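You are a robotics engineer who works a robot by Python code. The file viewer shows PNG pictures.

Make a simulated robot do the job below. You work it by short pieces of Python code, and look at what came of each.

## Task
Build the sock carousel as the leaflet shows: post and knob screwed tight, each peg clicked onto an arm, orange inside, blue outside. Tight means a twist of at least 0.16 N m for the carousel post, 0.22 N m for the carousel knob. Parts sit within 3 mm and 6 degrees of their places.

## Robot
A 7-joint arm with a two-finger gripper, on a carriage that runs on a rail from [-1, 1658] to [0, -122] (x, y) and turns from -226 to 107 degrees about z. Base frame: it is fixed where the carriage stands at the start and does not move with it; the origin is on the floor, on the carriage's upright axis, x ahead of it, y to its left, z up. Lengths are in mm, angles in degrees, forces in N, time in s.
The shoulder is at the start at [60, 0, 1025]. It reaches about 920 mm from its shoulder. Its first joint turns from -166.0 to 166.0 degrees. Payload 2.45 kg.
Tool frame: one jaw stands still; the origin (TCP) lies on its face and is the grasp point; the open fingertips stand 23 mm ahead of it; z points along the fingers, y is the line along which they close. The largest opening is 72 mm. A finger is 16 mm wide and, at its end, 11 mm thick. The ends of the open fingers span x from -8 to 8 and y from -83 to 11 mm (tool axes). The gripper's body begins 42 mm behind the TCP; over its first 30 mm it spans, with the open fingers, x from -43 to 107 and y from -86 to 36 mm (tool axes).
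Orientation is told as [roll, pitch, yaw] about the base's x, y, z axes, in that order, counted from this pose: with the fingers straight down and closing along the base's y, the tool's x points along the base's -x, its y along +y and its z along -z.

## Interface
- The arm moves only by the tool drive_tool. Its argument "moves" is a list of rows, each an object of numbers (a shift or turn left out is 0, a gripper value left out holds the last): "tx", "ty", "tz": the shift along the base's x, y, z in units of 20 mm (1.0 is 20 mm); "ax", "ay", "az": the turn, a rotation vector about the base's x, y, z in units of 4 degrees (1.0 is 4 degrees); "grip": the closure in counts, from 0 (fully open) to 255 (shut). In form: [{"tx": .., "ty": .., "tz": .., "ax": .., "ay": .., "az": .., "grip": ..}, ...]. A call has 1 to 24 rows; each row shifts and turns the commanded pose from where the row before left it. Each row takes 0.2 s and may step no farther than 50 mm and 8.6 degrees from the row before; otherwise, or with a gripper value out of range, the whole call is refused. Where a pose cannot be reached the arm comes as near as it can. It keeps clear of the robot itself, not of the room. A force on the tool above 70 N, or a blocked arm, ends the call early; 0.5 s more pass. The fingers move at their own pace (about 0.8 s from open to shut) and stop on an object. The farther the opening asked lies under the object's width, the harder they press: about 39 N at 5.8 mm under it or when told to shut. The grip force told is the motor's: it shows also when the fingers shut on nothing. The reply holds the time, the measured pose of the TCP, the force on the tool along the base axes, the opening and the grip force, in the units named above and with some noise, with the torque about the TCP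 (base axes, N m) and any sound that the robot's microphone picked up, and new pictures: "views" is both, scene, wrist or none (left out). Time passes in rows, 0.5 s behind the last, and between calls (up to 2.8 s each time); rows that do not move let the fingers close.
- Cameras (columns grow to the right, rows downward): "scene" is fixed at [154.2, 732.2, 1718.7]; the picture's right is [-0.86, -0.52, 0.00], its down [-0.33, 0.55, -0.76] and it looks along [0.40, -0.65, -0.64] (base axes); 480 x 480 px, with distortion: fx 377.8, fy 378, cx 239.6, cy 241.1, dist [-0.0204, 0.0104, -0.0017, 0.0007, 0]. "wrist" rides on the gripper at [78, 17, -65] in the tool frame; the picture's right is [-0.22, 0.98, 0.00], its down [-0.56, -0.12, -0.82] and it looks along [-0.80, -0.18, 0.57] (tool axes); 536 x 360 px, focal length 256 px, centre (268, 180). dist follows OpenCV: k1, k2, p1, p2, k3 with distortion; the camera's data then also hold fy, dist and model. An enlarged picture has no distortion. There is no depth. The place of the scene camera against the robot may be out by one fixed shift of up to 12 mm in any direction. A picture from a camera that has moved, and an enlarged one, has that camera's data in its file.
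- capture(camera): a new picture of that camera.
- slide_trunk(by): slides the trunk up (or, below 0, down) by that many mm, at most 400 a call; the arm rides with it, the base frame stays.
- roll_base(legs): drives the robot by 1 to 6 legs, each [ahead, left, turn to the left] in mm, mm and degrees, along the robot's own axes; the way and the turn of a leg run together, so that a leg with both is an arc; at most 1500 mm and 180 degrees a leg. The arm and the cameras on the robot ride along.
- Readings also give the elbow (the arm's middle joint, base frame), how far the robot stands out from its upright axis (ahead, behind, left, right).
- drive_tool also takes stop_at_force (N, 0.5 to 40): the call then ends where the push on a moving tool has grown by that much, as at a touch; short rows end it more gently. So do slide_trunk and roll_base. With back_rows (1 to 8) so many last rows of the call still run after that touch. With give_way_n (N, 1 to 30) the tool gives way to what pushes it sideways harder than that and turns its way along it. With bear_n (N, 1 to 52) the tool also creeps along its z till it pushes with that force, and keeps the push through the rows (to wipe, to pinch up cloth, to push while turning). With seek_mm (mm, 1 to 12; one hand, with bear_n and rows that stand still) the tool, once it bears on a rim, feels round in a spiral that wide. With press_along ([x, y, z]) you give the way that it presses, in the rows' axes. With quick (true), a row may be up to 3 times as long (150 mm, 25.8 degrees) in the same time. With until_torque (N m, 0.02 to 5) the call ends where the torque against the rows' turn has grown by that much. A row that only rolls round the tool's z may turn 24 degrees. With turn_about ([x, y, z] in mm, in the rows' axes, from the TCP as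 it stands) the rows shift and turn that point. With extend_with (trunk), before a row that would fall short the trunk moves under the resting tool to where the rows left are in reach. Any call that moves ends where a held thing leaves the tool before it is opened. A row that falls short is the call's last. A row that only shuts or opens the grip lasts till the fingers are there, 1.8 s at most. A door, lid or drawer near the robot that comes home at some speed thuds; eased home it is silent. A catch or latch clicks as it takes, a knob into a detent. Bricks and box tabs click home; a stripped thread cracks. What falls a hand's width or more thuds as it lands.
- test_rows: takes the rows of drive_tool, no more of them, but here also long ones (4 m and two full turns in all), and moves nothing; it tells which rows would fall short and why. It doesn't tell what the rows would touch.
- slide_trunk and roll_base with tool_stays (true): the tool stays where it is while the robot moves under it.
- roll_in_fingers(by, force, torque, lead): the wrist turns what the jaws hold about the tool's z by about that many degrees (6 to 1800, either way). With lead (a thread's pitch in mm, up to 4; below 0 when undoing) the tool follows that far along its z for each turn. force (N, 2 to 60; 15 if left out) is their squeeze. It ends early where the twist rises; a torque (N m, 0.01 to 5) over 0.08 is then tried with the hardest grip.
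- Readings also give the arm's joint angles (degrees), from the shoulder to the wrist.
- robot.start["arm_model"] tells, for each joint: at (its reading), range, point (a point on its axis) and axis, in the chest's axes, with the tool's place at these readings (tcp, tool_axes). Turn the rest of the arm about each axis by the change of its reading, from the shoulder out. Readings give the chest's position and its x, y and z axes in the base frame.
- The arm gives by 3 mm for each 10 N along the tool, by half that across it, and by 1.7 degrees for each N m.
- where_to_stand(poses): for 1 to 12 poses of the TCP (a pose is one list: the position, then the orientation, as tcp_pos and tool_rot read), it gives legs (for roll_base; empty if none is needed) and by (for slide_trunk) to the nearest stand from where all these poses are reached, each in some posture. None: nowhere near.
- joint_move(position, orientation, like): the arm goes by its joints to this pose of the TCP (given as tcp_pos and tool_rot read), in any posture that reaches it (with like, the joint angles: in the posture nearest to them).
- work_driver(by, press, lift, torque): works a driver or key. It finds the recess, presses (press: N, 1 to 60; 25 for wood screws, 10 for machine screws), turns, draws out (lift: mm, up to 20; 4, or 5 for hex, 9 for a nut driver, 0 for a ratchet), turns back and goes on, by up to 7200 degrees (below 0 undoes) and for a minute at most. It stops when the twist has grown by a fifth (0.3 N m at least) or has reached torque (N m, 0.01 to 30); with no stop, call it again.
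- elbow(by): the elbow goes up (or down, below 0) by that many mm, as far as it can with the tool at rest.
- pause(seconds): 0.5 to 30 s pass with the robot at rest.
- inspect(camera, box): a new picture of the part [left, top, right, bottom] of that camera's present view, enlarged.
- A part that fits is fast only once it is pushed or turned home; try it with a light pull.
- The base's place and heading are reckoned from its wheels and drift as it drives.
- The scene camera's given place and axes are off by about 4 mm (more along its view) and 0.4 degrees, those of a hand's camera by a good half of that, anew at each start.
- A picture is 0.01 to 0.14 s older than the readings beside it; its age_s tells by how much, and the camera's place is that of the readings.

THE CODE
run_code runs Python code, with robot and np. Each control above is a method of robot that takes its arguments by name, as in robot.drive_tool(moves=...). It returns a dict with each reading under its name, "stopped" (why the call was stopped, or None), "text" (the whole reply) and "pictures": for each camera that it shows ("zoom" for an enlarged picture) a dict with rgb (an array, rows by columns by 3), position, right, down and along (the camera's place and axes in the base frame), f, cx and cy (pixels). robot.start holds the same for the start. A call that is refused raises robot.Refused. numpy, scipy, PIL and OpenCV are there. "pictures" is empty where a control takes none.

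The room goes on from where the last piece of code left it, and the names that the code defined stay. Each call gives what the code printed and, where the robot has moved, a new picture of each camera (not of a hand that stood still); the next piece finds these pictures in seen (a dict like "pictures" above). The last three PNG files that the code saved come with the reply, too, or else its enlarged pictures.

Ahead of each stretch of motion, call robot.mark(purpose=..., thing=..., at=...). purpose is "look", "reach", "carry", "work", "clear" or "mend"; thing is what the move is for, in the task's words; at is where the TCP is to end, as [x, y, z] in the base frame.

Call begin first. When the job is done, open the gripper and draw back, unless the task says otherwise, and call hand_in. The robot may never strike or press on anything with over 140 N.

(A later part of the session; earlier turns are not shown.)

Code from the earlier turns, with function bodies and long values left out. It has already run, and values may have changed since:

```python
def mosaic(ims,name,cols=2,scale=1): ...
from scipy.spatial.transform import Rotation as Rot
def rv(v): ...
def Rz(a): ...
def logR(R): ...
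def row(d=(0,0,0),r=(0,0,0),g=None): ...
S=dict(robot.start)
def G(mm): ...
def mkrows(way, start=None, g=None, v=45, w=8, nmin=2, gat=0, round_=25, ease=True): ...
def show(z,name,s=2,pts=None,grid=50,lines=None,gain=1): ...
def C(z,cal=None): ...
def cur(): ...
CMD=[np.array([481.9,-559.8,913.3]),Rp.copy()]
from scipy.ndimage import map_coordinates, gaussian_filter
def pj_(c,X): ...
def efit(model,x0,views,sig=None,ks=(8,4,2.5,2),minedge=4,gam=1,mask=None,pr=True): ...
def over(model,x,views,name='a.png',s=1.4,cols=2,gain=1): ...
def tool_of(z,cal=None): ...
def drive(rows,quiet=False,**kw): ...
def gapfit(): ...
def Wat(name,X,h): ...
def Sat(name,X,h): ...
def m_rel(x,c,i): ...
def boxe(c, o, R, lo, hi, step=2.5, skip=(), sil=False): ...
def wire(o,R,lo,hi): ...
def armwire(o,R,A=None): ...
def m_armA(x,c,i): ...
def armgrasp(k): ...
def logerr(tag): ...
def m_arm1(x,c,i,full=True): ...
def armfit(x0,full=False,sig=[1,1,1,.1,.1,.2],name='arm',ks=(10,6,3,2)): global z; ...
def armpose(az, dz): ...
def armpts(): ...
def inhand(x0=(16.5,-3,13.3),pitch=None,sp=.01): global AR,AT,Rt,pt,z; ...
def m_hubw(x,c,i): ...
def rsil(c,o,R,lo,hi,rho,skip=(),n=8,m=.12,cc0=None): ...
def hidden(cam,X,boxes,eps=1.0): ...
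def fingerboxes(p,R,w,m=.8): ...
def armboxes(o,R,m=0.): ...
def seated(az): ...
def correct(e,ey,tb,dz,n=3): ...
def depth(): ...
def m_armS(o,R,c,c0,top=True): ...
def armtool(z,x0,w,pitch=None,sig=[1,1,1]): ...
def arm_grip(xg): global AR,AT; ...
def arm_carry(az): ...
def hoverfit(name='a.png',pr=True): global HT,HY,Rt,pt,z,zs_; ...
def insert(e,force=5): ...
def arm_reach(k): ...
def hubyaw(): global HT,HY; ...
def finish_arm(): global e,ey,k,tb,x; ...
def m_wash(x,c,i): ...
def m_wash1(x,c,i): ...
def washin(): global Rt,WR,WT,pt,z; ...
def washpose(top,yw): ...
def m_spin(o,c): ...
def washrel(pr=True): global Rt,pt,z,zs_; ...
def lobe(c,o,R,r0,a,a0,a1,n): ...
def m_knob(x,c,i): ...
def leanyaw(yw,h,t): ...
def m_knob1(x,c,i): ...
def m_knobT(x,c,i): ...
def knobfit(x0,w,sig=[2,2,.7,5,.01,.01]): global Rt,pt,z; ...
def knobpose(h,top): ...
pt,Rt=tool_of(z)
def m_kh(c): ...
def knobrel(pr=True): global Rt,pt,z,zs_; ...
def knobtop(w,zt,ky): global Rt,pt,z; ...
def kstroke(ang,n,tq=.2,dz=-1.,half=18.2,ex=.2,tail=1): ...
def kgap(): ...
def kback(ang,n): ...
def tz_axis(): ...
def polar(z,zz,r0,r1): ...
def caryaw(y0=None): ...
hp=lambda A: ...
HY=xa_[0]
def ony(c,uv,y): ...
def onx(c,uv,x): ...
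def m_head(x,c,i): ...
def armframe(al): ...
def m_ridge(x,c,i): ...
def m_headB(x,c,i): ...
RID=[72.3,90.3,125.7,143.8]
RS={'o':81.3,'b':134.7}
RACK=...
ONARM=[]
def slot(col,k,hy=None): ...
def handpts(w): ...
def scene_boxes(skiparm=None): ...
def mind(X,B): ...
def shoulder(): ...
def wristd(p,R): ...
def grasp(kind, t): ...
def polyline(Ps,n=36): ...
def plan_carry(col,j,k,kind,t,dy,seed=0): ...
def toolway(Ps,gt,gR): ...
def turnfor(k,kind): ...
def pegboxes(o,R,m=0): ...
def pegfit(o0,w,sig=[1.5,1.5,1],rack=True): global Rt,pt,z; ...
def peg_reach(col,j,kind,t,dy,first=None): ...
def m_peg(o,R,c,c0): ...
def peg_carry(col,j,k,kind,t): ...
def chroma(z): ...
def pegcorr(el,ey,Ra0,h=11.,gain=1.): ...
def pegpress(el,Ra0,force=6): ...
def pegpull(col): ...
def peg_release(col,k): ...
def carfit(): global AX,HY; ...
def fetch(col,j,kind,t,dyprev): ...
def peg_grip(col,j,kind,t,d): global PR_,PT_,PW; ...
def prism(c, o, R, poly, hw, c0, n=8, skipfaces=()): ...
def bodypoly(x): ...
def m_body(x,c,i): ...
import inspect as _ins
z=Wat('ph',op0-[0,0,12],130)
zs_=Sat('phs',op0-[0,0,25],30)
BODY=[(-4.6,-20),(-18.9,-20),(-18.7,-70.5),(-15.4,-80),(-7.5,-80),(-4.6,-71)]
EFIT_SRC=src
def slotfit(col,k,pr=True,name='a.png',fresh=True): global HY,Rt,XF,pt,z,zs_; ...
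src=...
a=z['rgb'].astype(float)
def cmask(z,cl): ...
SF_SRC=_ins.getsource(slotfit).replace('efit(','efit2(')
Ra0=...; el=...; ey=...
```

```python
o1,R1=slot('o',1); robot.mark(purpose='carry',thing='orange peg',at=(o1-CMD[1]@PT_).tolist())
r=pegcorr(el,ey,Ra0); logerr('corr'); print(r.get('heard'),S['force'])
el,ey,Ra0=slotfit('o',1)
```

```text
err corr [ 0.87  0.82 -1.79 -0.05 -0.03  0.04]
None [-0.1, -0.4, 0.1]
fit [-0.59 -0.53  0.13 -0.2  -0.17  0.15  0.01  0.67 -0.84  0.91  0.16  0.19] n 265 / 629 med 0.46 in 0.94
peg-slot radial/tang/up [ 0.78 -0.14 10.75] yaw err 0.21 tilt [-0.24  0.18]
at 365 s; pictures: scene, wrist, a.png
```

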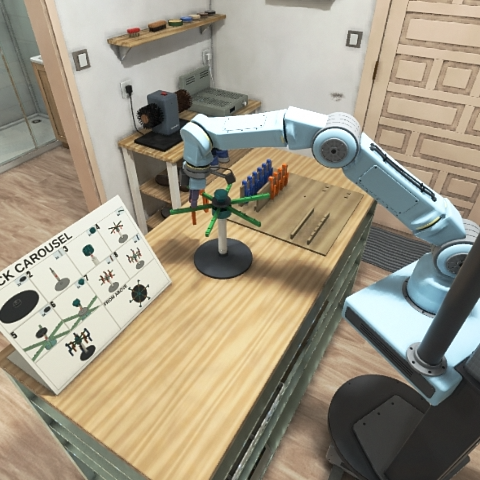

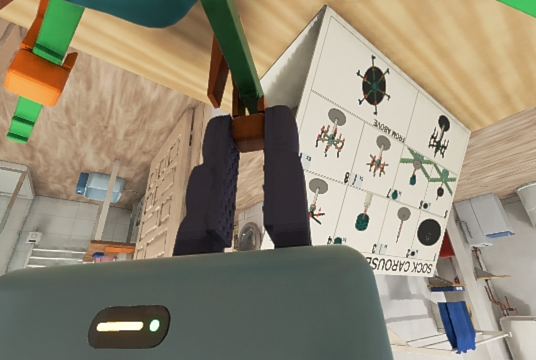

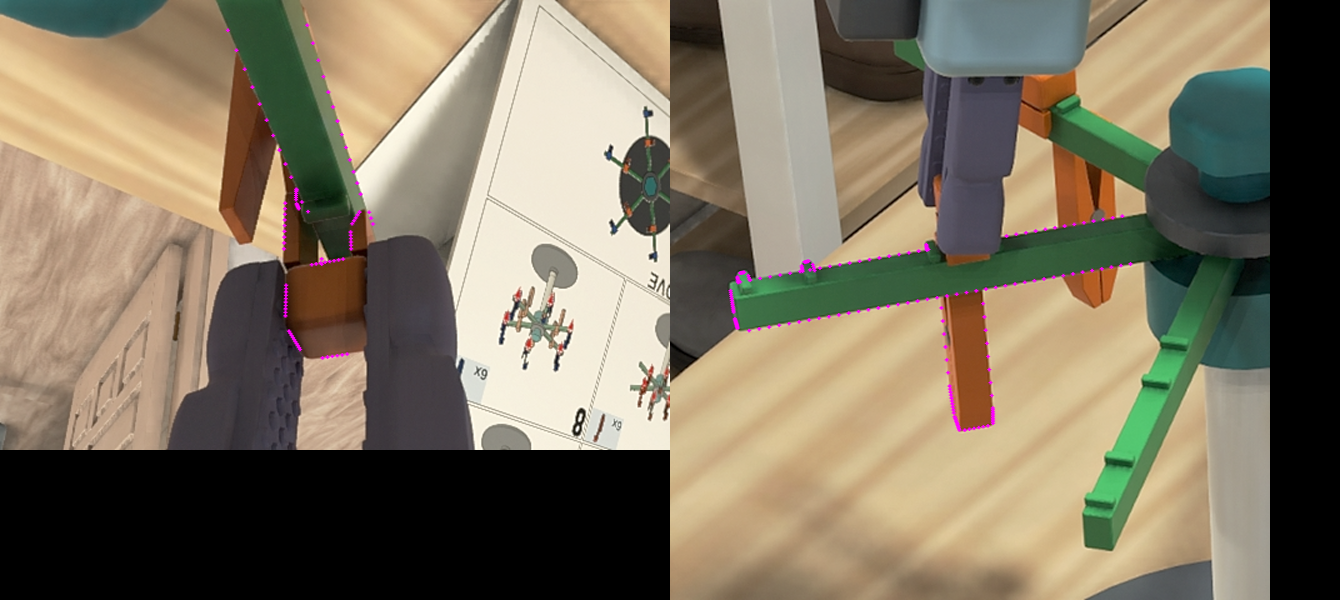

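```python
robot.mark(purpose='work',thing='orange peg',at=(o1-CMD[1]@PT_).tolist())
r=pegpress(el,Ra0); print(r['text'][:400])
el,ey,Ra0=slotfit('o',1)
```

```text
t 367.1 p [709.0, 37.7, 1122.1] rot [-0.3, -9.8, 48.8] F [2.2, 1.0, 2.4] T [0.0, -0.04, 0.1] w 13.5 39.0 q [-43, 49, -2, 56, -15, 80, -60] joints allow a turn about the tool's z of: [300.0, -130.0] | heard: snap | stopped in row 10: the force on the tool changed by as much as was asked; the commanded pose now lies on the row's line, as far along as the tool got
left 2.67 heard snap
clock: 367.1
tcp_pos: [709.0, 37.7, 1122.1]
tool_rot: [-0.3, -9.8, 48.8]
force: [2.2, 1.0, 2.4]
torque: [0.0, -0.04, 0.1]
grip_width: 13.5
grip_force: 39.0
joint angles: [-43.2, 49.0, -2.0, 55.5, -15.3, 79.7, -59.6]
elbow: [373.0, -62.5, 1345.2]
joints allow a turn about the tool's z of: [300.0, -130.0]
trunk travel left (down, up): [-590.0, 0.0]
robot x, y, heading: [0.6, -122.3, -28.3]
stands ou
fit [-0.37 -0.46  0.04 -0.24 -0.13  0.18 -0.02 -0.37 -0.44  0.33  0.14  0.09] n 213 / 629 med 0.58 in 0.83
peg-slot radial/tang/up [-1.98  1.15  2.24] yaw err 0.5 tilt [-0.29 -0.  ]
at 367 s; pictures: scene, wrist, a.png
```

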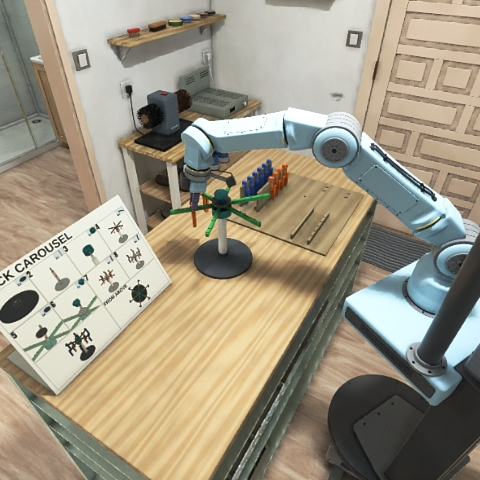

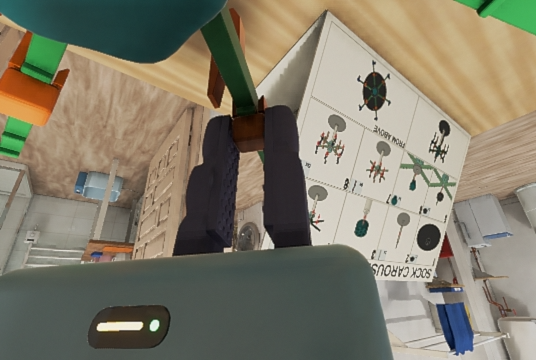

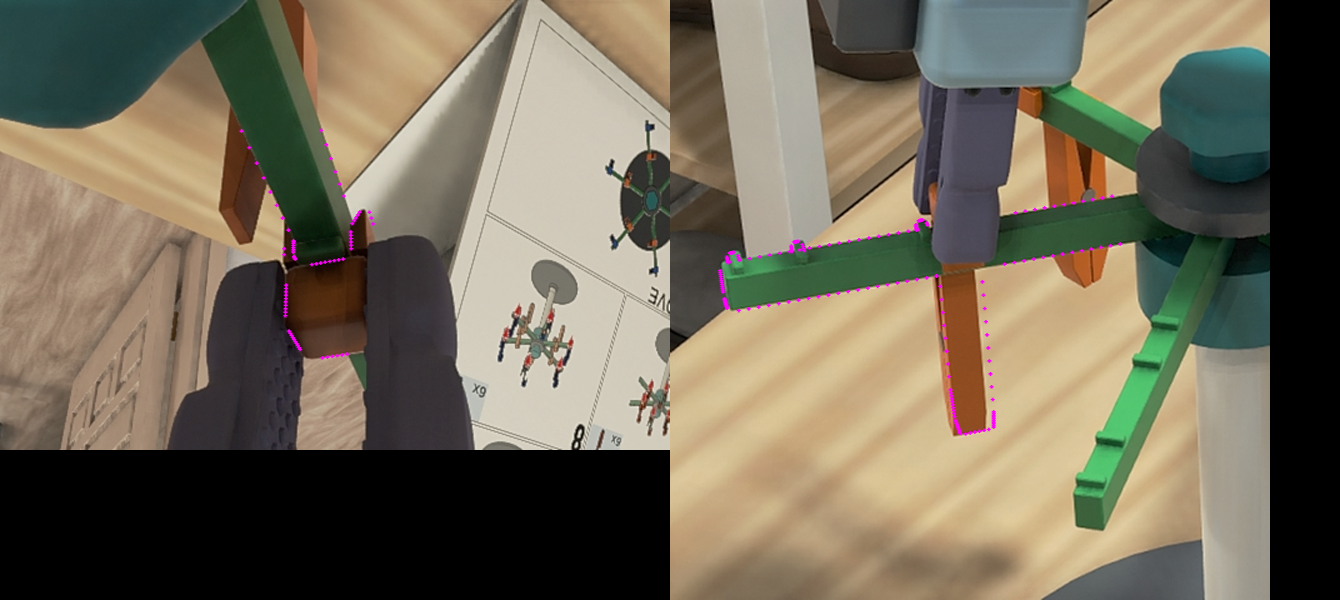

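```python
s=SF_SRC
s=s.replace("x=np.array(x,float); oa,Ra,op,Rp,_=poses(x,i); c0=","x=np.array(x,float); j=i; i=min(i,1); oa,Ra,op,Rp,_=poses(x,i); c0=")
s=s.replace("ST[i]=x.copy()\n","ST[i]=x.copy()\n        if j==2: return prism(c,op,Rp,BODY,5,cp,n=10,skipfaces=(0,))\n")
s=s.replace("        n=NP[i]; n2=NP[i+2]; oa,Ra,op,Rp,ptt=poses(ST[i],i); cam=c['position']; fb=fingerboxes(ptt,Rt,PW-1,1.2)\n",
"""        j=i; i=min(i,1); n=NP[i]; n2=NP[i+2]; oa,Ra,op,Rp,ptt=poses(ST[i],i); cam=c['position']; fb=fingerboxes(ptt,Rt,PW-1,1.2)
        if j==2: return ~(hidden(cam,X,fb,eps=0)|hidden(cam,X,ob+[(oa,Ra,[12,-5,-13],[149,5,1])])|hidden(cam,cam+(X-cam)*1.5,pegboxes(op,Rp,.5)[:3]+[b for b in ob if abs(b[3][0]-b[2][0])<30 and b[3][2]<20]))
""")
s=s.replace("[cmask(z,'g'),cmask(zs_,'g')]","[cmask(z,'g'),cmask(zs_,'g'),cmask(zs_,col)]").replace("ks=(26,14,6,3)","ks=(20,12,6,3)")
SF2=s; exec(s)
for _ in range(2): el,ey,Ra0=slotfit('o',1)
```

```text
fit [-0.48 -0.44  0.06 -0.19 -0.31  0.14  0.08  0.67  0.45  0.21 -0.26  0.14] n 247 / 629 med 0.62 in 0.85
peg-slot radial/tang/up [-0.33  0.91  2.03] yaw err 0.44 tilt [-0.35 -0.39]
fit [-0.4  -0.45  0.05 -0.2  -0.32  0.14  0.06  0.66  0.45  0.18 -0.26  0.15] n 243 / 629 med 0.61 in 0.85
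peg-slot radial/tang/up [-0.41  0.92  2.03] yaw err 0.45 tilt [-0.35 -0.4 ]
at 367 s; pictures: a.png
```

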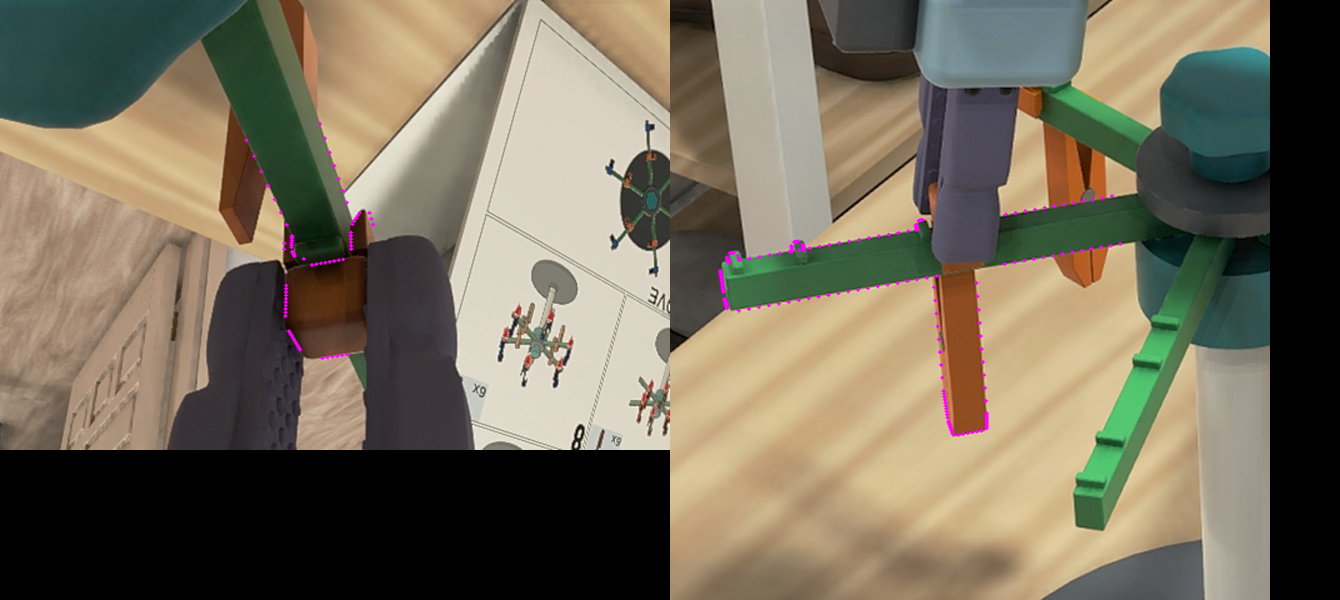

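```python
ok=pegpull('o'); print('holds',ok)
if ok:
    peg_release('o',1)
    zz=Sat('chk',slot('o',1)[0]-[0,30,20],32)
    def m(x,c,i):
        L=[]
        for col,k in ONARM:
            o,R=slot(col,k); cp=R.T@(c['position']-o); L+=m_peg(o,R,c,cp)+prism(c,o,R,BODY,5,cp,n=10,skipfaces=(0,))
        return L
    over(m,None,[zz],s=2,cols=1)
```

```text
t 368.4 p [709.1, 37.6, 1122.2] rot [-0.3, -9.8, 48.7] F [0.6, 1.3, -0.7] T [0.0, -0.04, 0.05] w 13.5 38.9 q [-43, 49, -2, 55, -15, 80, -60] joints allow a turn about the tool's z of: [300.0, -130.0] | stopped in row 4: the force on the tool changed by as much as was asked; the commanded pose now lies on the row's line, as far along as the tool got
holds True
at 370 s; pictures: scene, wrist, a.png
```

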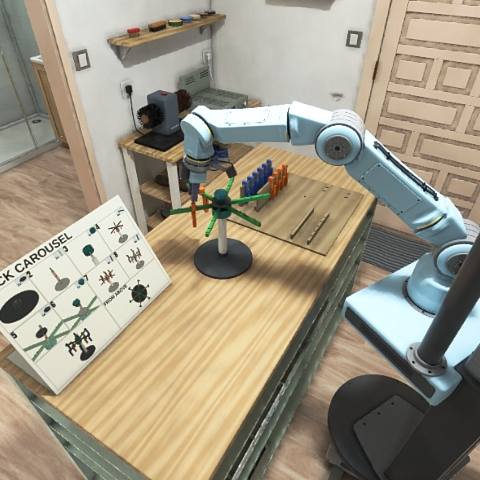

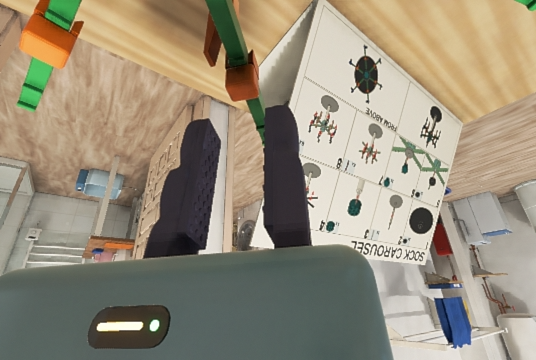

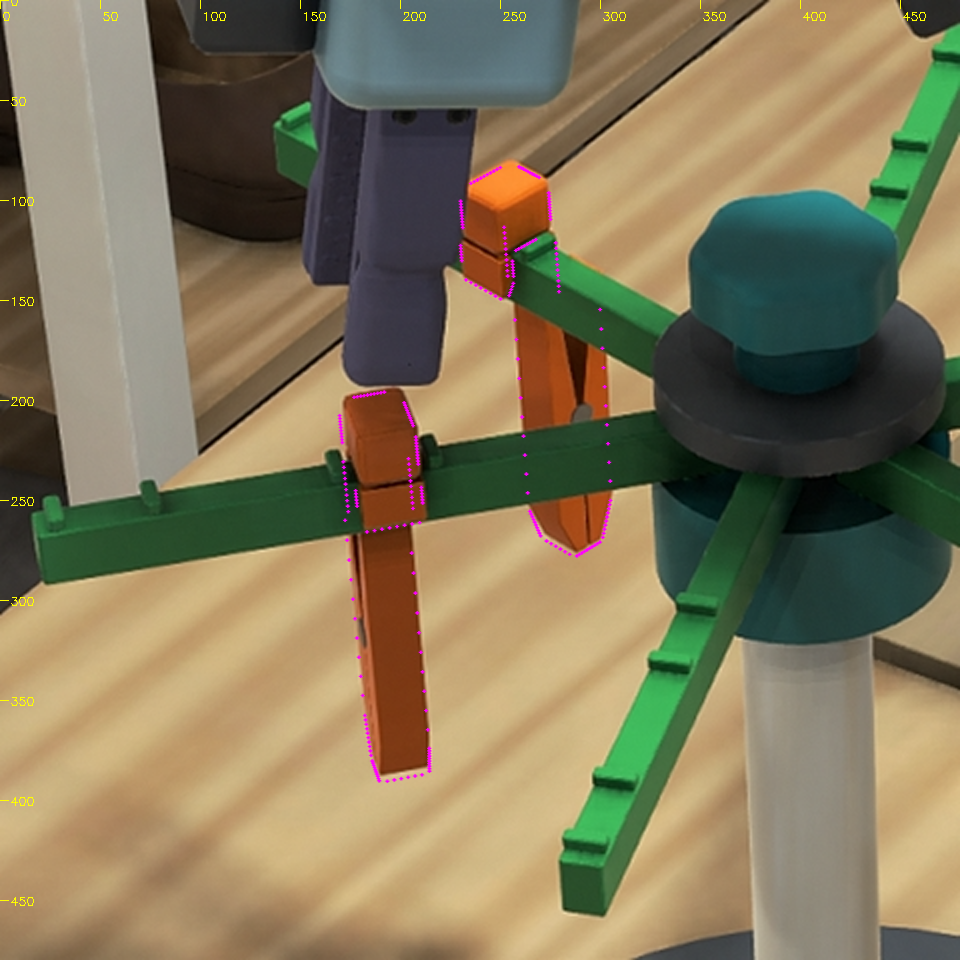

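```python
def seatfit(col,k,views=None,name='a.png',usew=True):
    o1,R1=slot(col,k); rs=RS[col]; oa0,Ra0=armframe(HY+60*k)
    vs=[Sat('q1',o1-[0,0,30],24)]+([Wat('q0',o1-[0,0,10],90)] if usew else []); pt,Rt=cur(); fb=fingerboxes(pt,Rt,S['grip_width'],1.5); MK={};NP={};ST={}
    ob=[(o,R_,np.array(a)-1.5,np.array(b)+1.5) for o,R_,a,b in scene_boxes(skiparm=k) if np.linalg.norm(o-o1)>1]
    def poses(x,i):
        oa=oa0+Ra0@x[0:3]+x[7:10]*i; Ra=Rz(x[3])@Ra0; oa=oa+(Ra0-Ra)@[rs,0,0]
        return oa,Ra,oa+Ra@[rs+x[4],x[10],x[5]],rv(Ra[:,0]*x[6]+Ra[:,1]*x[11])@Ra@Rz(90)
    def m(x,c,i):
        x=np.array(x,float); oa,Ra,op,Rp=poses(x,i); c0=Ra0.T@(c['position']-oa0); cp=R1.T@(c['position']-o1); ST[i]=x.copy()
        L=rsil(c,oa,Ra,[max(32,rs-60),-4,-11.9],[147.7,4,0],.7,n=40,m=.02,cc0=c0,skip=range(4,12))+rsil(c,oa,Ra,[32,-4,-11.9],[147.7,4,0],.7,n=12,m=.15,cc0=c0,skip=(0,1,2,3,4,6,8,10))
        for r_ in RID: L+=rsil(c,oa,Ra,[r_-1.5,-4,-1.5],[r_+1.5,4,3],.8,skip=(0,1,4,5),n=6,m=.1,cc0=c0)
        NP[i]=sum(len(l) for l in L); L+=m_peg(op,Rp,c,cp)
        if i==0: L+=prism(c,op,Rp,BODY,5,cp,n=10,skipfaces=(0,))
        return L
    def mask(c,i,U,X):
        n=NP[i]; oa,Ra,op,Rp=poses(ST[i],i); cam=c['position']
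        H=hidden(cam,X,fb[:5 if i else None],eps=0)|hidden(cam,X,ob); H[:n]|=hidden(cam,X[:n],pegboxes(op,Rp,1),eps=0)
        far=cam+(X-cam)*1.5; H[:n]|=hidden(cam,far[:n],[(oa,Ra,[13,-3.5,-11.4],[147,3.5,-.5])]+ob[5:10])
        H[n:]|=hidden(cam,far[n:],pegboxes(op,Rp,-.9),eps=0)|hidden(cam,X[n:],[(oa,Ra,[12,-4.2,-12.5],[149,4.2,.3])],eps=1.5)
        MK[i]=~H; return ~H
    x=efit2(m,[0]*12,[chroma(v) for v in vs],sig=[.5,1.5,.3,.4,1.5,2,1,1,1,1,.3,1],ks=(12,8,5,3,2),mask=mask,pr=False)
    mosaic([show(v,None,1.3,pts=pj_(C(v),np.concatenate(m(x,C(v),i))[MK[i]]),gain=1.25,grid=0) for i,v in enumerate(vs)],name)
    print(col,k,'peg on arm: radial %.2f up %.2f tang %.2f swing %.2f tilt %.2f'%(x[4],x[5],x[10],x[6],x[11]),'arm',x[:4]); return x
x=seatfit('o',1); x=seatfit('o',0,name='b.png')
```

```text
o 1 peg on arm: radial 0.65 up 0.05 tang 0.00 swing -0.43 tilt -0.16 arm [-1.1  -0.53  0.1  -0.41]
o 0 peg on arm: radial 0.35 up 0.58 tang 0.05 swing -0.32 tilt -0.12 arm [ 0.14 -0.11 -0.07  0.08]
at 370 s; pictures: a.png, b.png
```

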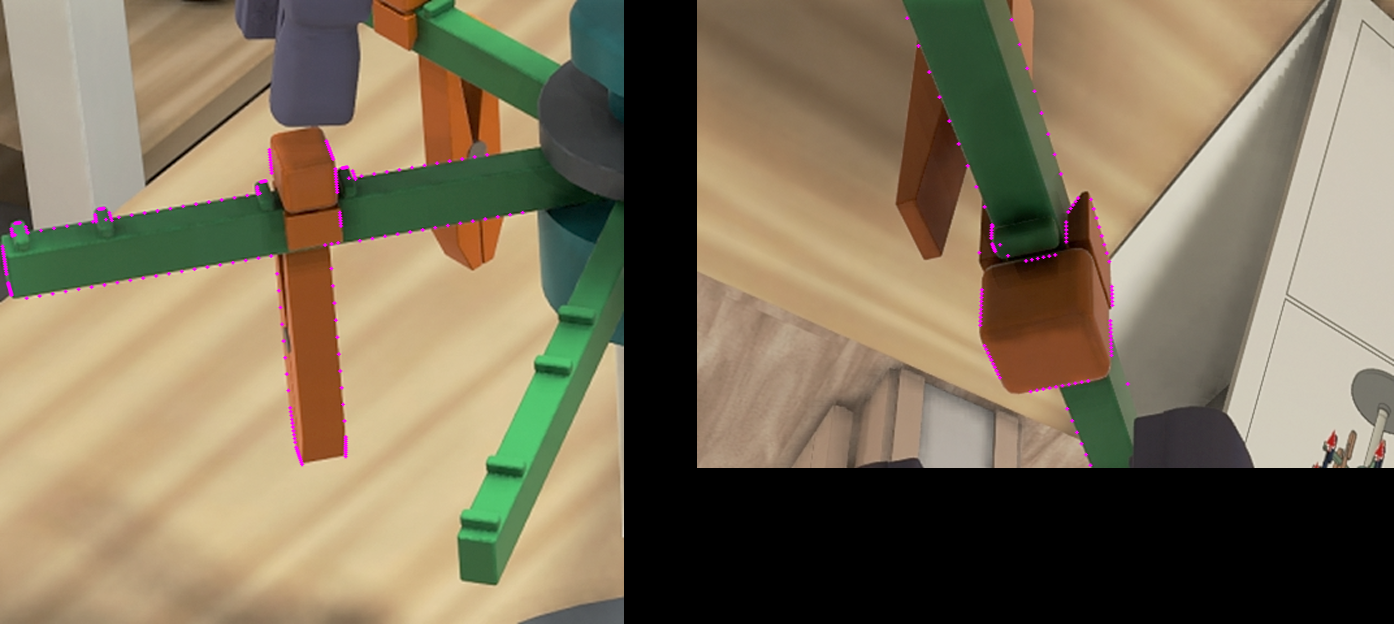

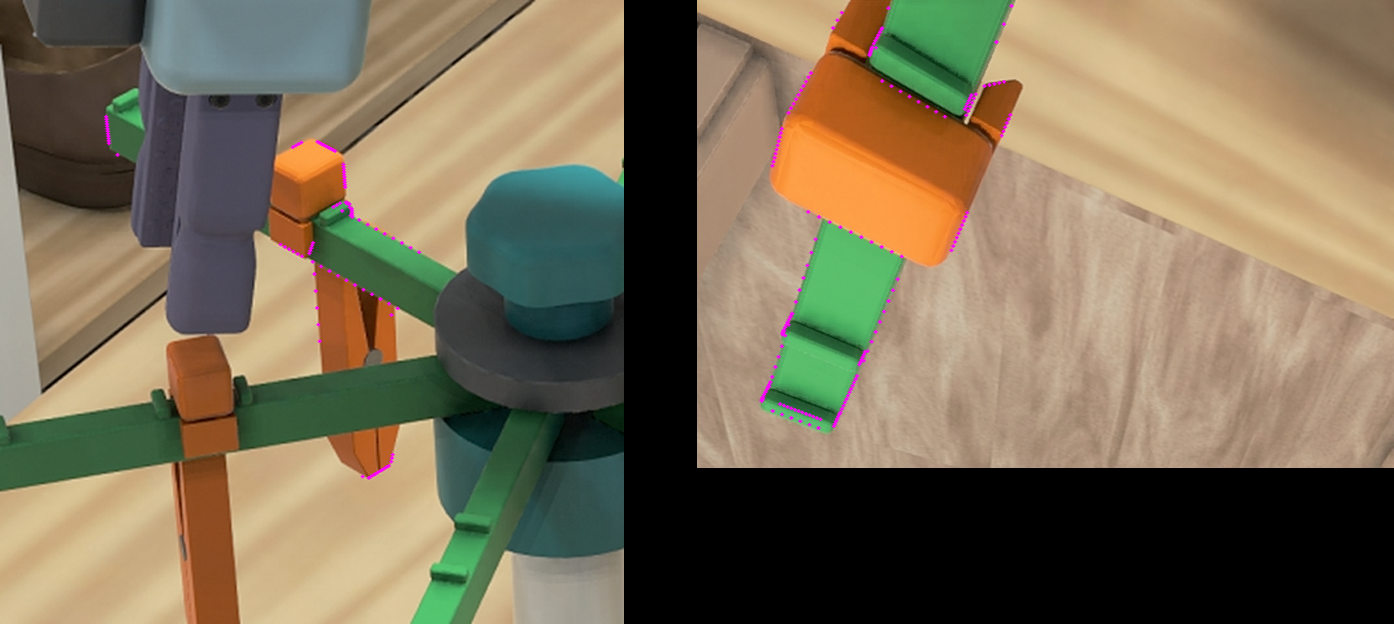

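```python
fetch('o',2,'across',10,turnfor(1,'across'))
```

```text
rows 18 clear 6 wrist 684
Traceback (most recent call last):
  File "code136", line 1, in <module>
    fetch('o',2,'across',10,turnfor(1,'across'))
    ~~~~~^^^^^^^^^^^^^^^^^^^^^^^^^^^^^^^^^^^^^^^
  File "code120", line 20, in fetch
    d=peg_reach(col,j,kind,t,dyprev); gR=grasp(kind,t)[1]; dt=gR.T@d
  File "code111", line 24, in peg_reach
    X=np.concatenate([handpts(w+10)@R.T+p for p,R in ps[:-2]]); dm=mind(X,scene_boxes()); wd=max(wristd(p,R) for p,R in ps); print('rows',len(rows),'clear',round(dm),'wrist',round(wd)); assert dm>6 and wd<731
                                                                                                                                                                                                 ^^^^^^^^^^^^^^^
AssertionError
at 370 s; pictures: none, as the robot has not moved
```

```python
def reach_rows(col,j,kind,t,dy,first=None,mid=None):
    gt,gR,w=grasp(kind,t); g_=RACK[col][j]+gt+gR[:,1]*5; p0,Ra=CMD[0].copy(),CMD[1].copy()
    way=[(p0+[-15,-15,8],Rz(-dy*.08)@Ra)] if first is None else list(first)
    Rm=Rz(dy*.5)@gR
    pm=(p0+g_)/2; pm[2]=max(1160,p0[2]); pm[0]=min(pm[0],640)
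    if mid is not None: pm=np.array(mid,float)
    way+=[(pm,Rm),(g_+[-8,10,75],Rz(dy*.06)@gR),(g_+[0,0,27],gR)]
    big=abs(dy)>100; rows,ps=mkrows(way,start=CMD,round_=20,w=14 if big else 8.2); return rows,ps,w,big
rows,ps,w,big=reach_rows('o',2,'across',10,138)
print([(p.round().astype(int).tolist(),round(mind(handpts(w+10)@R.T+p,scene_boxes()))) for p,R in ps]); print(CMD[0])
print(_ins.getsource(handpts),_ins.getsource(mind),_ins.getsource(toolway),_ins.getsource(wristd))
```

```text
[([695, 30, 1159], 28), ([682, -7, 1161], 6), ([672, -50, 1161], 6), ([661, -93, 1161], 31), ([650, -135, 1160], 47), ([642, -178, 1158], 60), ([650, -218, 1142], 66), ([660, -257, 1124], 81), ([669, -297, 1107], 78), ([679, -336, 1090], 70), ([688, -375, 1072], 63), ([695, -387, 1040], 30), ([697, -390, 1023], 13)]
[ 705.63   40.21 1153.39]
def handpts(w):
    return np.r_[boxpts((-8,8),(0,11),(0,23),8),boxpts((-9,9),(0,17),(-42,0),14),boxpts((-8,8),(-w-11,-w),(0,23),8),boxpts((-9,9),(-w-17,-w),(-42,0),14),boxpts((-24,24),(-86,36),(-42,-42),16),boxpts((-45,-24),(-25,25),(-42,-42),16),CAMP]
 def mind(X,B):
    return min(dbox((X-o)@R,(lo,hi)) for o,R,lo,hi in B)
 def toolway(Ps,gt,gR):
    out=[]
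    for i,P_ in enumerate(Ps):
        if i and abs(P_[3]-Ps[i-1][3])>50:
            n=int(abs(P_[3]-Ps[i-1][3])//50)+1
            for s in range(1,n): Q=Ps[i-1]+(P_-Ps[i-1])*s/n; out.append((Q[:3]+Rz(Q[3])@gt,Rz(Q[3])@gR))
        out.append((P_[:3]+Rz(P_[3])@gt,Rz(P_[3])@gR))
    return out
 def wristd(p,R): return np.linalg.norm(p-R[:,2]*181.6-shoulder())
at 370 s; pictures: none, as the robot has not moved
```

```python
def plan_reach(col,j,kind,t,dy):
    gt,gR,w=grasp(kind,t); g_=RACK[col][j]+gt+gR[:,1]*5; p0,Ra=CMD[0].copy(),CMD[1].copy(); B=scene_boxes(); X0=handpts(w+10); sh=shoulder()
    Rb=Rz(-dy)@Ra; dR=logR(gR@Rb.T); assert np.linalg.norm(dR)<60,dR
    def Rof(f): return Rz(dy*(1-f))@rv(dR*f)@Rb
    def path(x): return [np.r_[p0,0],np.r_[x[0:3],np.clip(x[6]/200,0,.3)],np.r_[x[3:6],np.clip(x[7]/200,.35,.7)],np.r_[g_+[-8,10,75],.94],np.r_[g_+[0,0,27],1]]
    def ev(x,n=8):
        Ps=np.array(path(x))[:4]; Q=np.concatenate([Ps[i]+(Ps[i+1]-Ps[i])*np.linspace(0,1,n,endpoint=False)[:,None] for i in range(len(Ps)-1)])
        Rs=Rot.from_euler('z',dy*(1-Q[:,3:]),degrees=True).as_matrix()@Rot.from_rotvec(Q[:,3:]*dR,degrees=True).as_matrix()@Rb; X=np.einsum('nij,mj->nmi',Rs,X0)+Q[:,None,:3]
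        D=np.min([np.linalg.norm(np.maximum(0,np.maximum(np.array(lo)-(X-o)@R,(X-o)@R-np.array(hi))),axis=2).min(1) for o,R,lo,hi in B],0)
        W=np.linalg.norm(Q[:,:3]-Rs[:,:,2]*181.6-sh,axis=1); dP=np.diff(Ps,axis=0); return D,W,np.maximum(np.linalg.norm(dP[:,:3],axis=1),np.abs(dP[:,3]*dy)*2.5).sum()
    def cost(x):
        D,W,L=ev(x); need=np.minimum(20,D[0]+np.arange(len(D))*1.)
        return L+20*np.maximum(0,need-D).sum()+12*np.maximum(0,W-722).sum()
    pm=(p0+g_)/2; pm[2]=max(1175,p0[2]); pm[0]=min(pm[0],640); x=np.r_[p0+(pm-p0)*.25+[0,0,25],pm,20,100]; f=cost(x); sg=15; rng=np.random.default_rng(0)
    for it in range(250):
        y=x+rng.normal(0,sg,8)*(rng.random(8)<.4); fy=cost(y)
        if fy<f: x,f=y,fy
        sg=max(3,sg*.992)
    Ps=path(x); way=[]
    for a,b in zip(Ps[:-1],Ps[1:]):
        n=int(abs((b[3]-a[3])*dy)//60)+1
        for s in range(1,n+1): Q=a+(b-a)*s/n; way.append((Q[:3],Rof(Q[3])))
    print('return vias',x.round().astype(int).tolist()); return way
def peg_reach(col,j,kind,t,dy):
    gt,gR,w=grasp(kind,t); g_=RACK[col][j]+gt+gR[:,1]*5
    big=abs(dy)>100; rows,ps=mkrows(plan_reach(col,j,kind,t,dy),start=CMD,round_=20,w=14 if big else 8.2)
    rows[2]['grip']=G(w+10); rows+=[row([0,0,-11]),row([0,0,-8]),row([0,0,-5.5]),row([0,0,-2.5]),row()]
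    X=np.concatenate([handpts(w+10)@R.T+p for p,R in ps[:-2]]); dm=mind(X,scene_boxes()); wd=max(wristd(p,R) for p,R in ps); print('rows',len(rows),'clear',round(dm),'wrist',round(wd)); assert dm>6 and wd<731
    tx=robot.test_rows(moves=rows[:24])['text']; assert 'every row' in tx,tx
    robot.mark(purpose='reach',thing=('orange' if col=='o' else 'blue')+' peg',at=(g_-gR[:,1]*5).tolist())
    r=drive(rows,**(dict(quick=True) if big else {})); logerr('down')
    x=pegfit(RACK[col][j],w+10); d=x-(pt-gt); print('peg offset from ideal grasp',d); return d
fetch('o',2,'across',10,turnfor(1,'across'))
```

```text
return vias [706, -26, 1173, 699, -174, 1146, 24, 104]
rows 18 clear 19 wrist 685
t 373.9 p [697.9, -389.7, 997.7] rot [-0.2, -9.6, -89.9] F [0.3, -0.1, -0.8] T [0.02, -0.01, 0.02] w 24.7 0.1 q [-24, 64, -37, 56, 5, 76, 37] joints allow a turn about the tool's z of: [170.0, -240.0]
   err down [-0.81  0.6   1.35  0.34  0.09  0.05]
fit [ 686.95 -391.01  976.01] n 54 / 93 med 0.42 in 0.72
peg offset from ideal grasp [-2.34  1.49  0.96]
t 375.5 p [692.8, -389.2, 996.0] rot [-0.3, -9.6, -89.9] F [-1.3, 0.7, -0.1] T [-0.03, 0.02, -0.02] w 13.4 39.1 q [-25, 63, -37, 57, 5, 75, 37] mean force: [-1.9, 0.14, 0.18] | joints allow a turn about the tool's z of: [190.0, -240.0]
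fit [ 686.87 -392.12  974.67] n 48 / 93 med 0.41 in 0.69
peg in tool [ 1.1  -6.03 21.93] ideal [ 1.09 -7.3  22.7 ]
fit [-11.56  -0.27   0.94] n 184 / 208 med 0.56 in 0.84
at 376 s; pictures: scene, wrist, a.png, b.png
```

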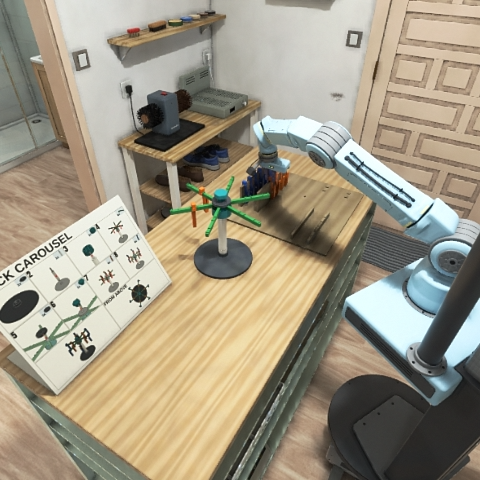

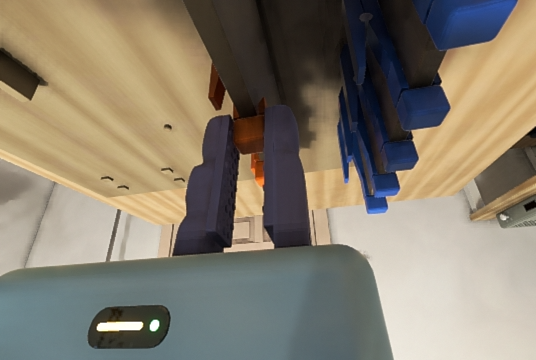

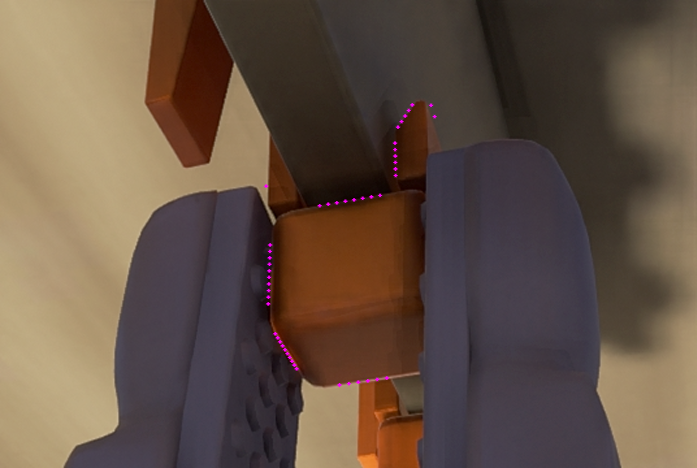

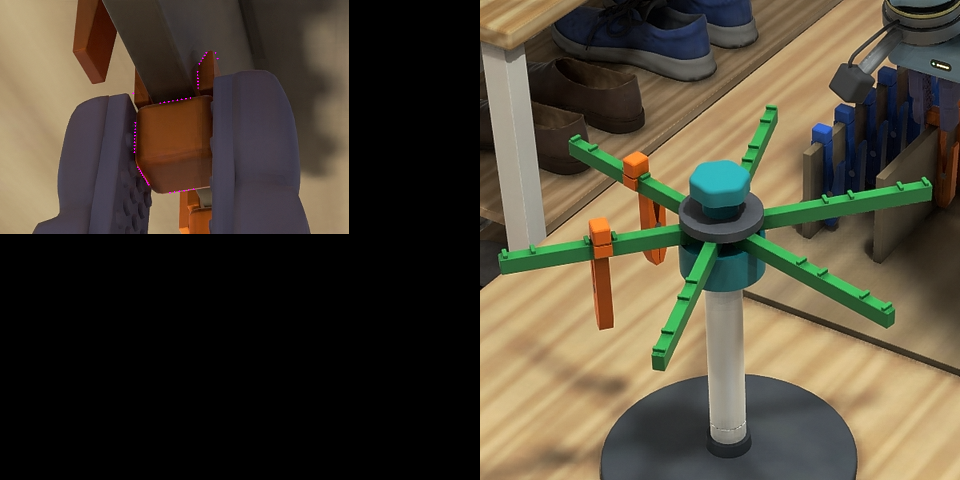

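```python
peg_carry('o',2,2,'across',10); el,ey,Ra0=slotfit('o',2)
```

```text
o 2 -> 2 across 10 turn 198 len 568 clear 17 wrist 689 vias [648, -129, 1203, 648, -6, 1242, 655, 60, 1186]
rows 25 clear 19 wrist 686
t 381.2 p [632.3, 48.9, 1133.5] rot [-0.2, -9.6, 108.4] F [-0.4, 0.0, 0.3] T [0.02, -0.01, 0.03] w 13.4 38.9 q [-38, 41, 12, 69, -22, 83, -114] joints allow a turn about the tool's z of: [360.0, -70.0]
   err hover [-0.8   0.34  0.25 -0.01 -0.17 -0.14]
fit [-0.08 -0.59  0.14  0.11 -0.15 -0.3   0.27  0.4   1.23 -1.64  0.06  0.29] n 247 / 642 med 0.57 in 0.87
peg-slot radial/tang/up [ 1.85 -1.9  12.24] yaw err -0.3 tilt [-0.44  0.13]
at 381 s; pictures: scene, wrist, a.png
```

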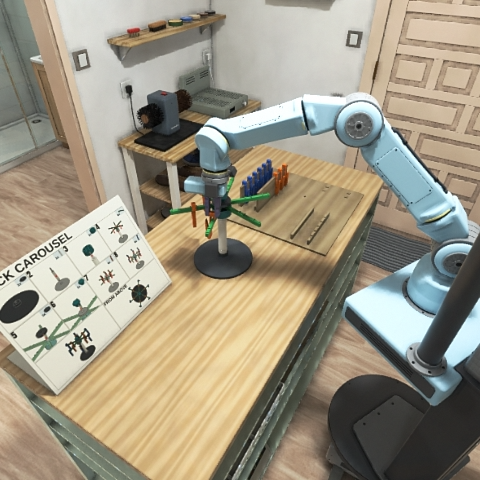

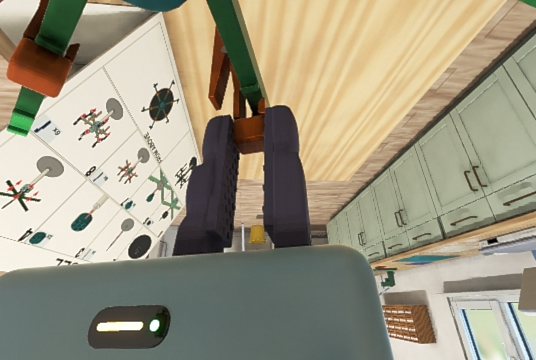

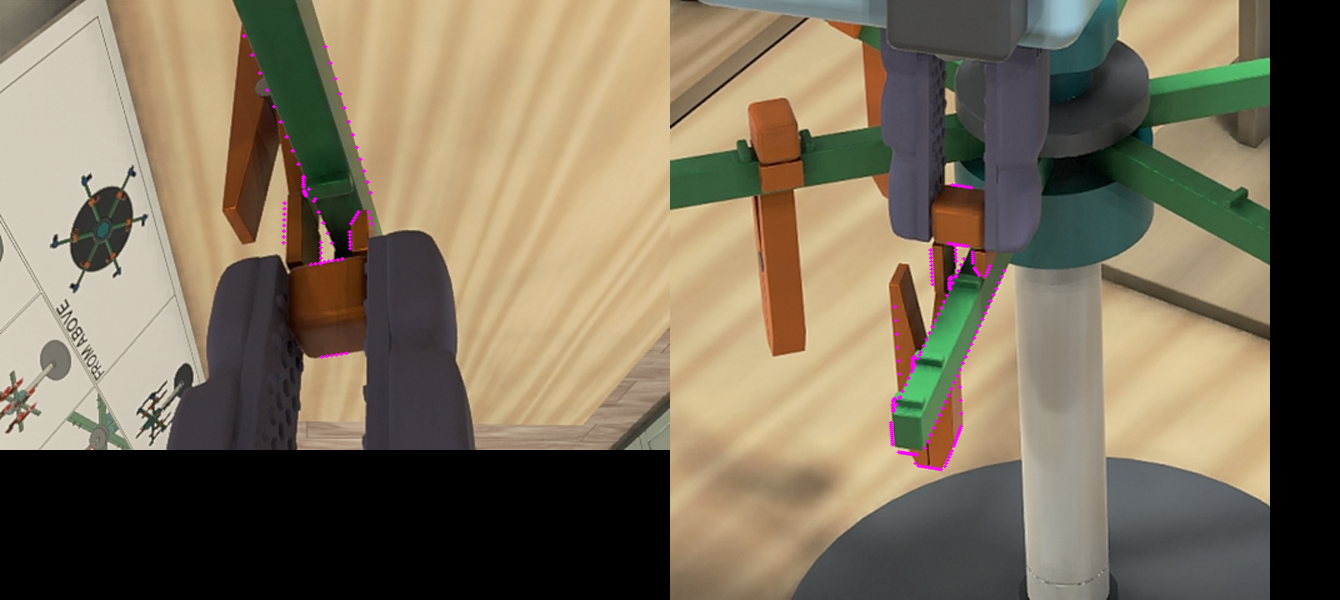

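```python
r=pegcorr(el,ey,Ra0); logerr('corr'); print(r.get('heard'),S['force'])
el,ey,Ra0=slotfit('o',2)
```

```text
err corr [-0.63  0.51 -0.28 -0.1  -0.19 -0.1 ]
None [0.8, -0.2, -0.7]
fit [-0.11 -0.59  0.26  0.06 -0.3   0.18  0.31  0.97  0.53 -1.45  0.05  0.45] n 272 / 642 med 0.46 in 0.9
peg-slot radial/tang/up [-0.58 -0.34 10.52] yaw err -0.23 tilt [-0.59  0.21]
at 382 s; pictures: scene, wrist, a.png
```

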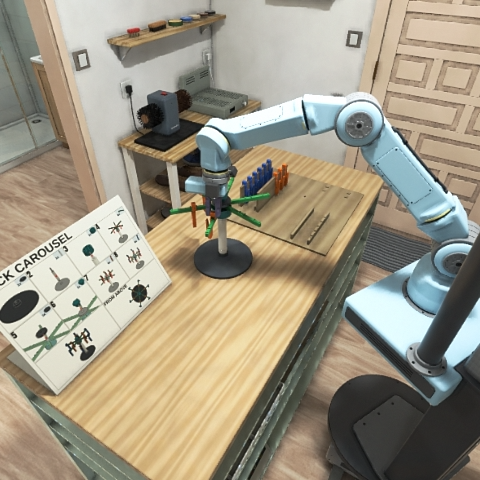

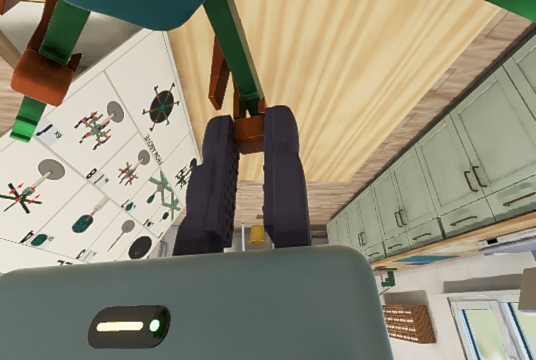

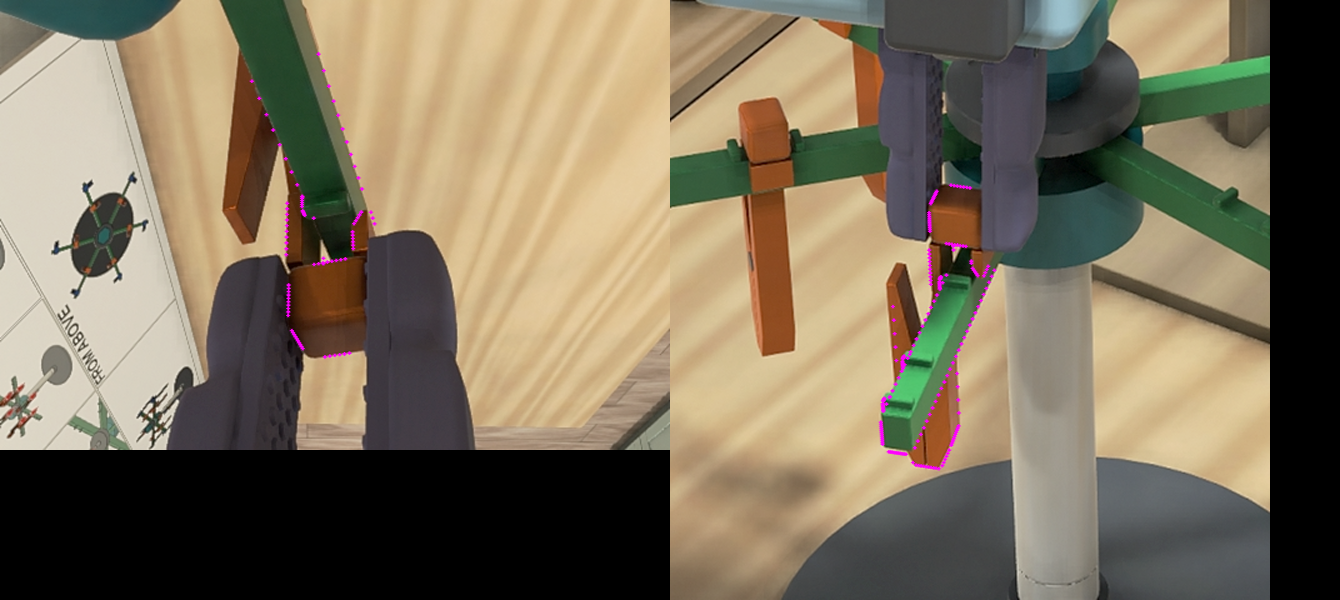

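```python
def finish(col,k,el,Ra0,force=6):
    o1,R1=slot(col,k); robot.mark(purpose='work',thing=('orange' if col=='o' else 'blue')+' peg',at=(o1-CMD[1]@PT_).tolist())
    r=pegpress(el,Ra0,force)
    if 'snap' not in str(r.get('heard')): print('NO SNAP'); slotfit(col,k); return False
    slotfit(col,k)
    ok=pegpull(col); print('holds',ok)
    if ok: peg_release(col,k); seatfit(col,k,name='b.png')
    return ok
finish('o',2,el*[.6,1,1],Ra0)
```

```text
t 384.9 p [631.5, 48.8, 1120.6] rot [-0.3, -9.6, 108.4] F [0.7, 0.0, 0.6] T [0.0, 0.0, 0.04] w 13.4 38.8 q [-37, 42, 12, 71, -21, 80, -114] joints allow a turn about the tool's z of: [360.0, -70.0] | heard: snap | stopped in row 11: the force on the tool changed by as much as was asked; the commanded pose now lies on the row's line, as far along as the tool got
left -0.88 heard snap
fit [-0.24  0.04  0.33  0.34 -0.19  0.23  0.16  0.03 -0.11 -0.61 -0.03  0.39] n 258 / 642 med 0.35 in 0.97
peg-slot radial/tang/up [0.04 0.24 0.03] yaw err -0.51 tilt [-0.62  0.05]
t 386.2 p [631.9, 48.8, 1120.8] rot [-0.1, -9.6, 108.3] F [0.2, 0.2, -1.0] T [0.02, 0.06, 0.02] w 13.4 38.9 q [-37, 42, 12, 71, -21, 80, -114] joints allow a turn about the tool's z of: [360.0, -70.0] | stopped in row 4: the force on the tool changed by as much as was asked; the commanded pose now lies on the row's line, as far along as the tool got
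holds True
o 2 peg on arm: radial 0.22 up 0.33 tang 0.14 swing -0.28 tilt -0.58 arm [-0.83 -0.57  0.41 -0.37]
at 388 s; pictures: scene, wrist, a.png, b.png
```

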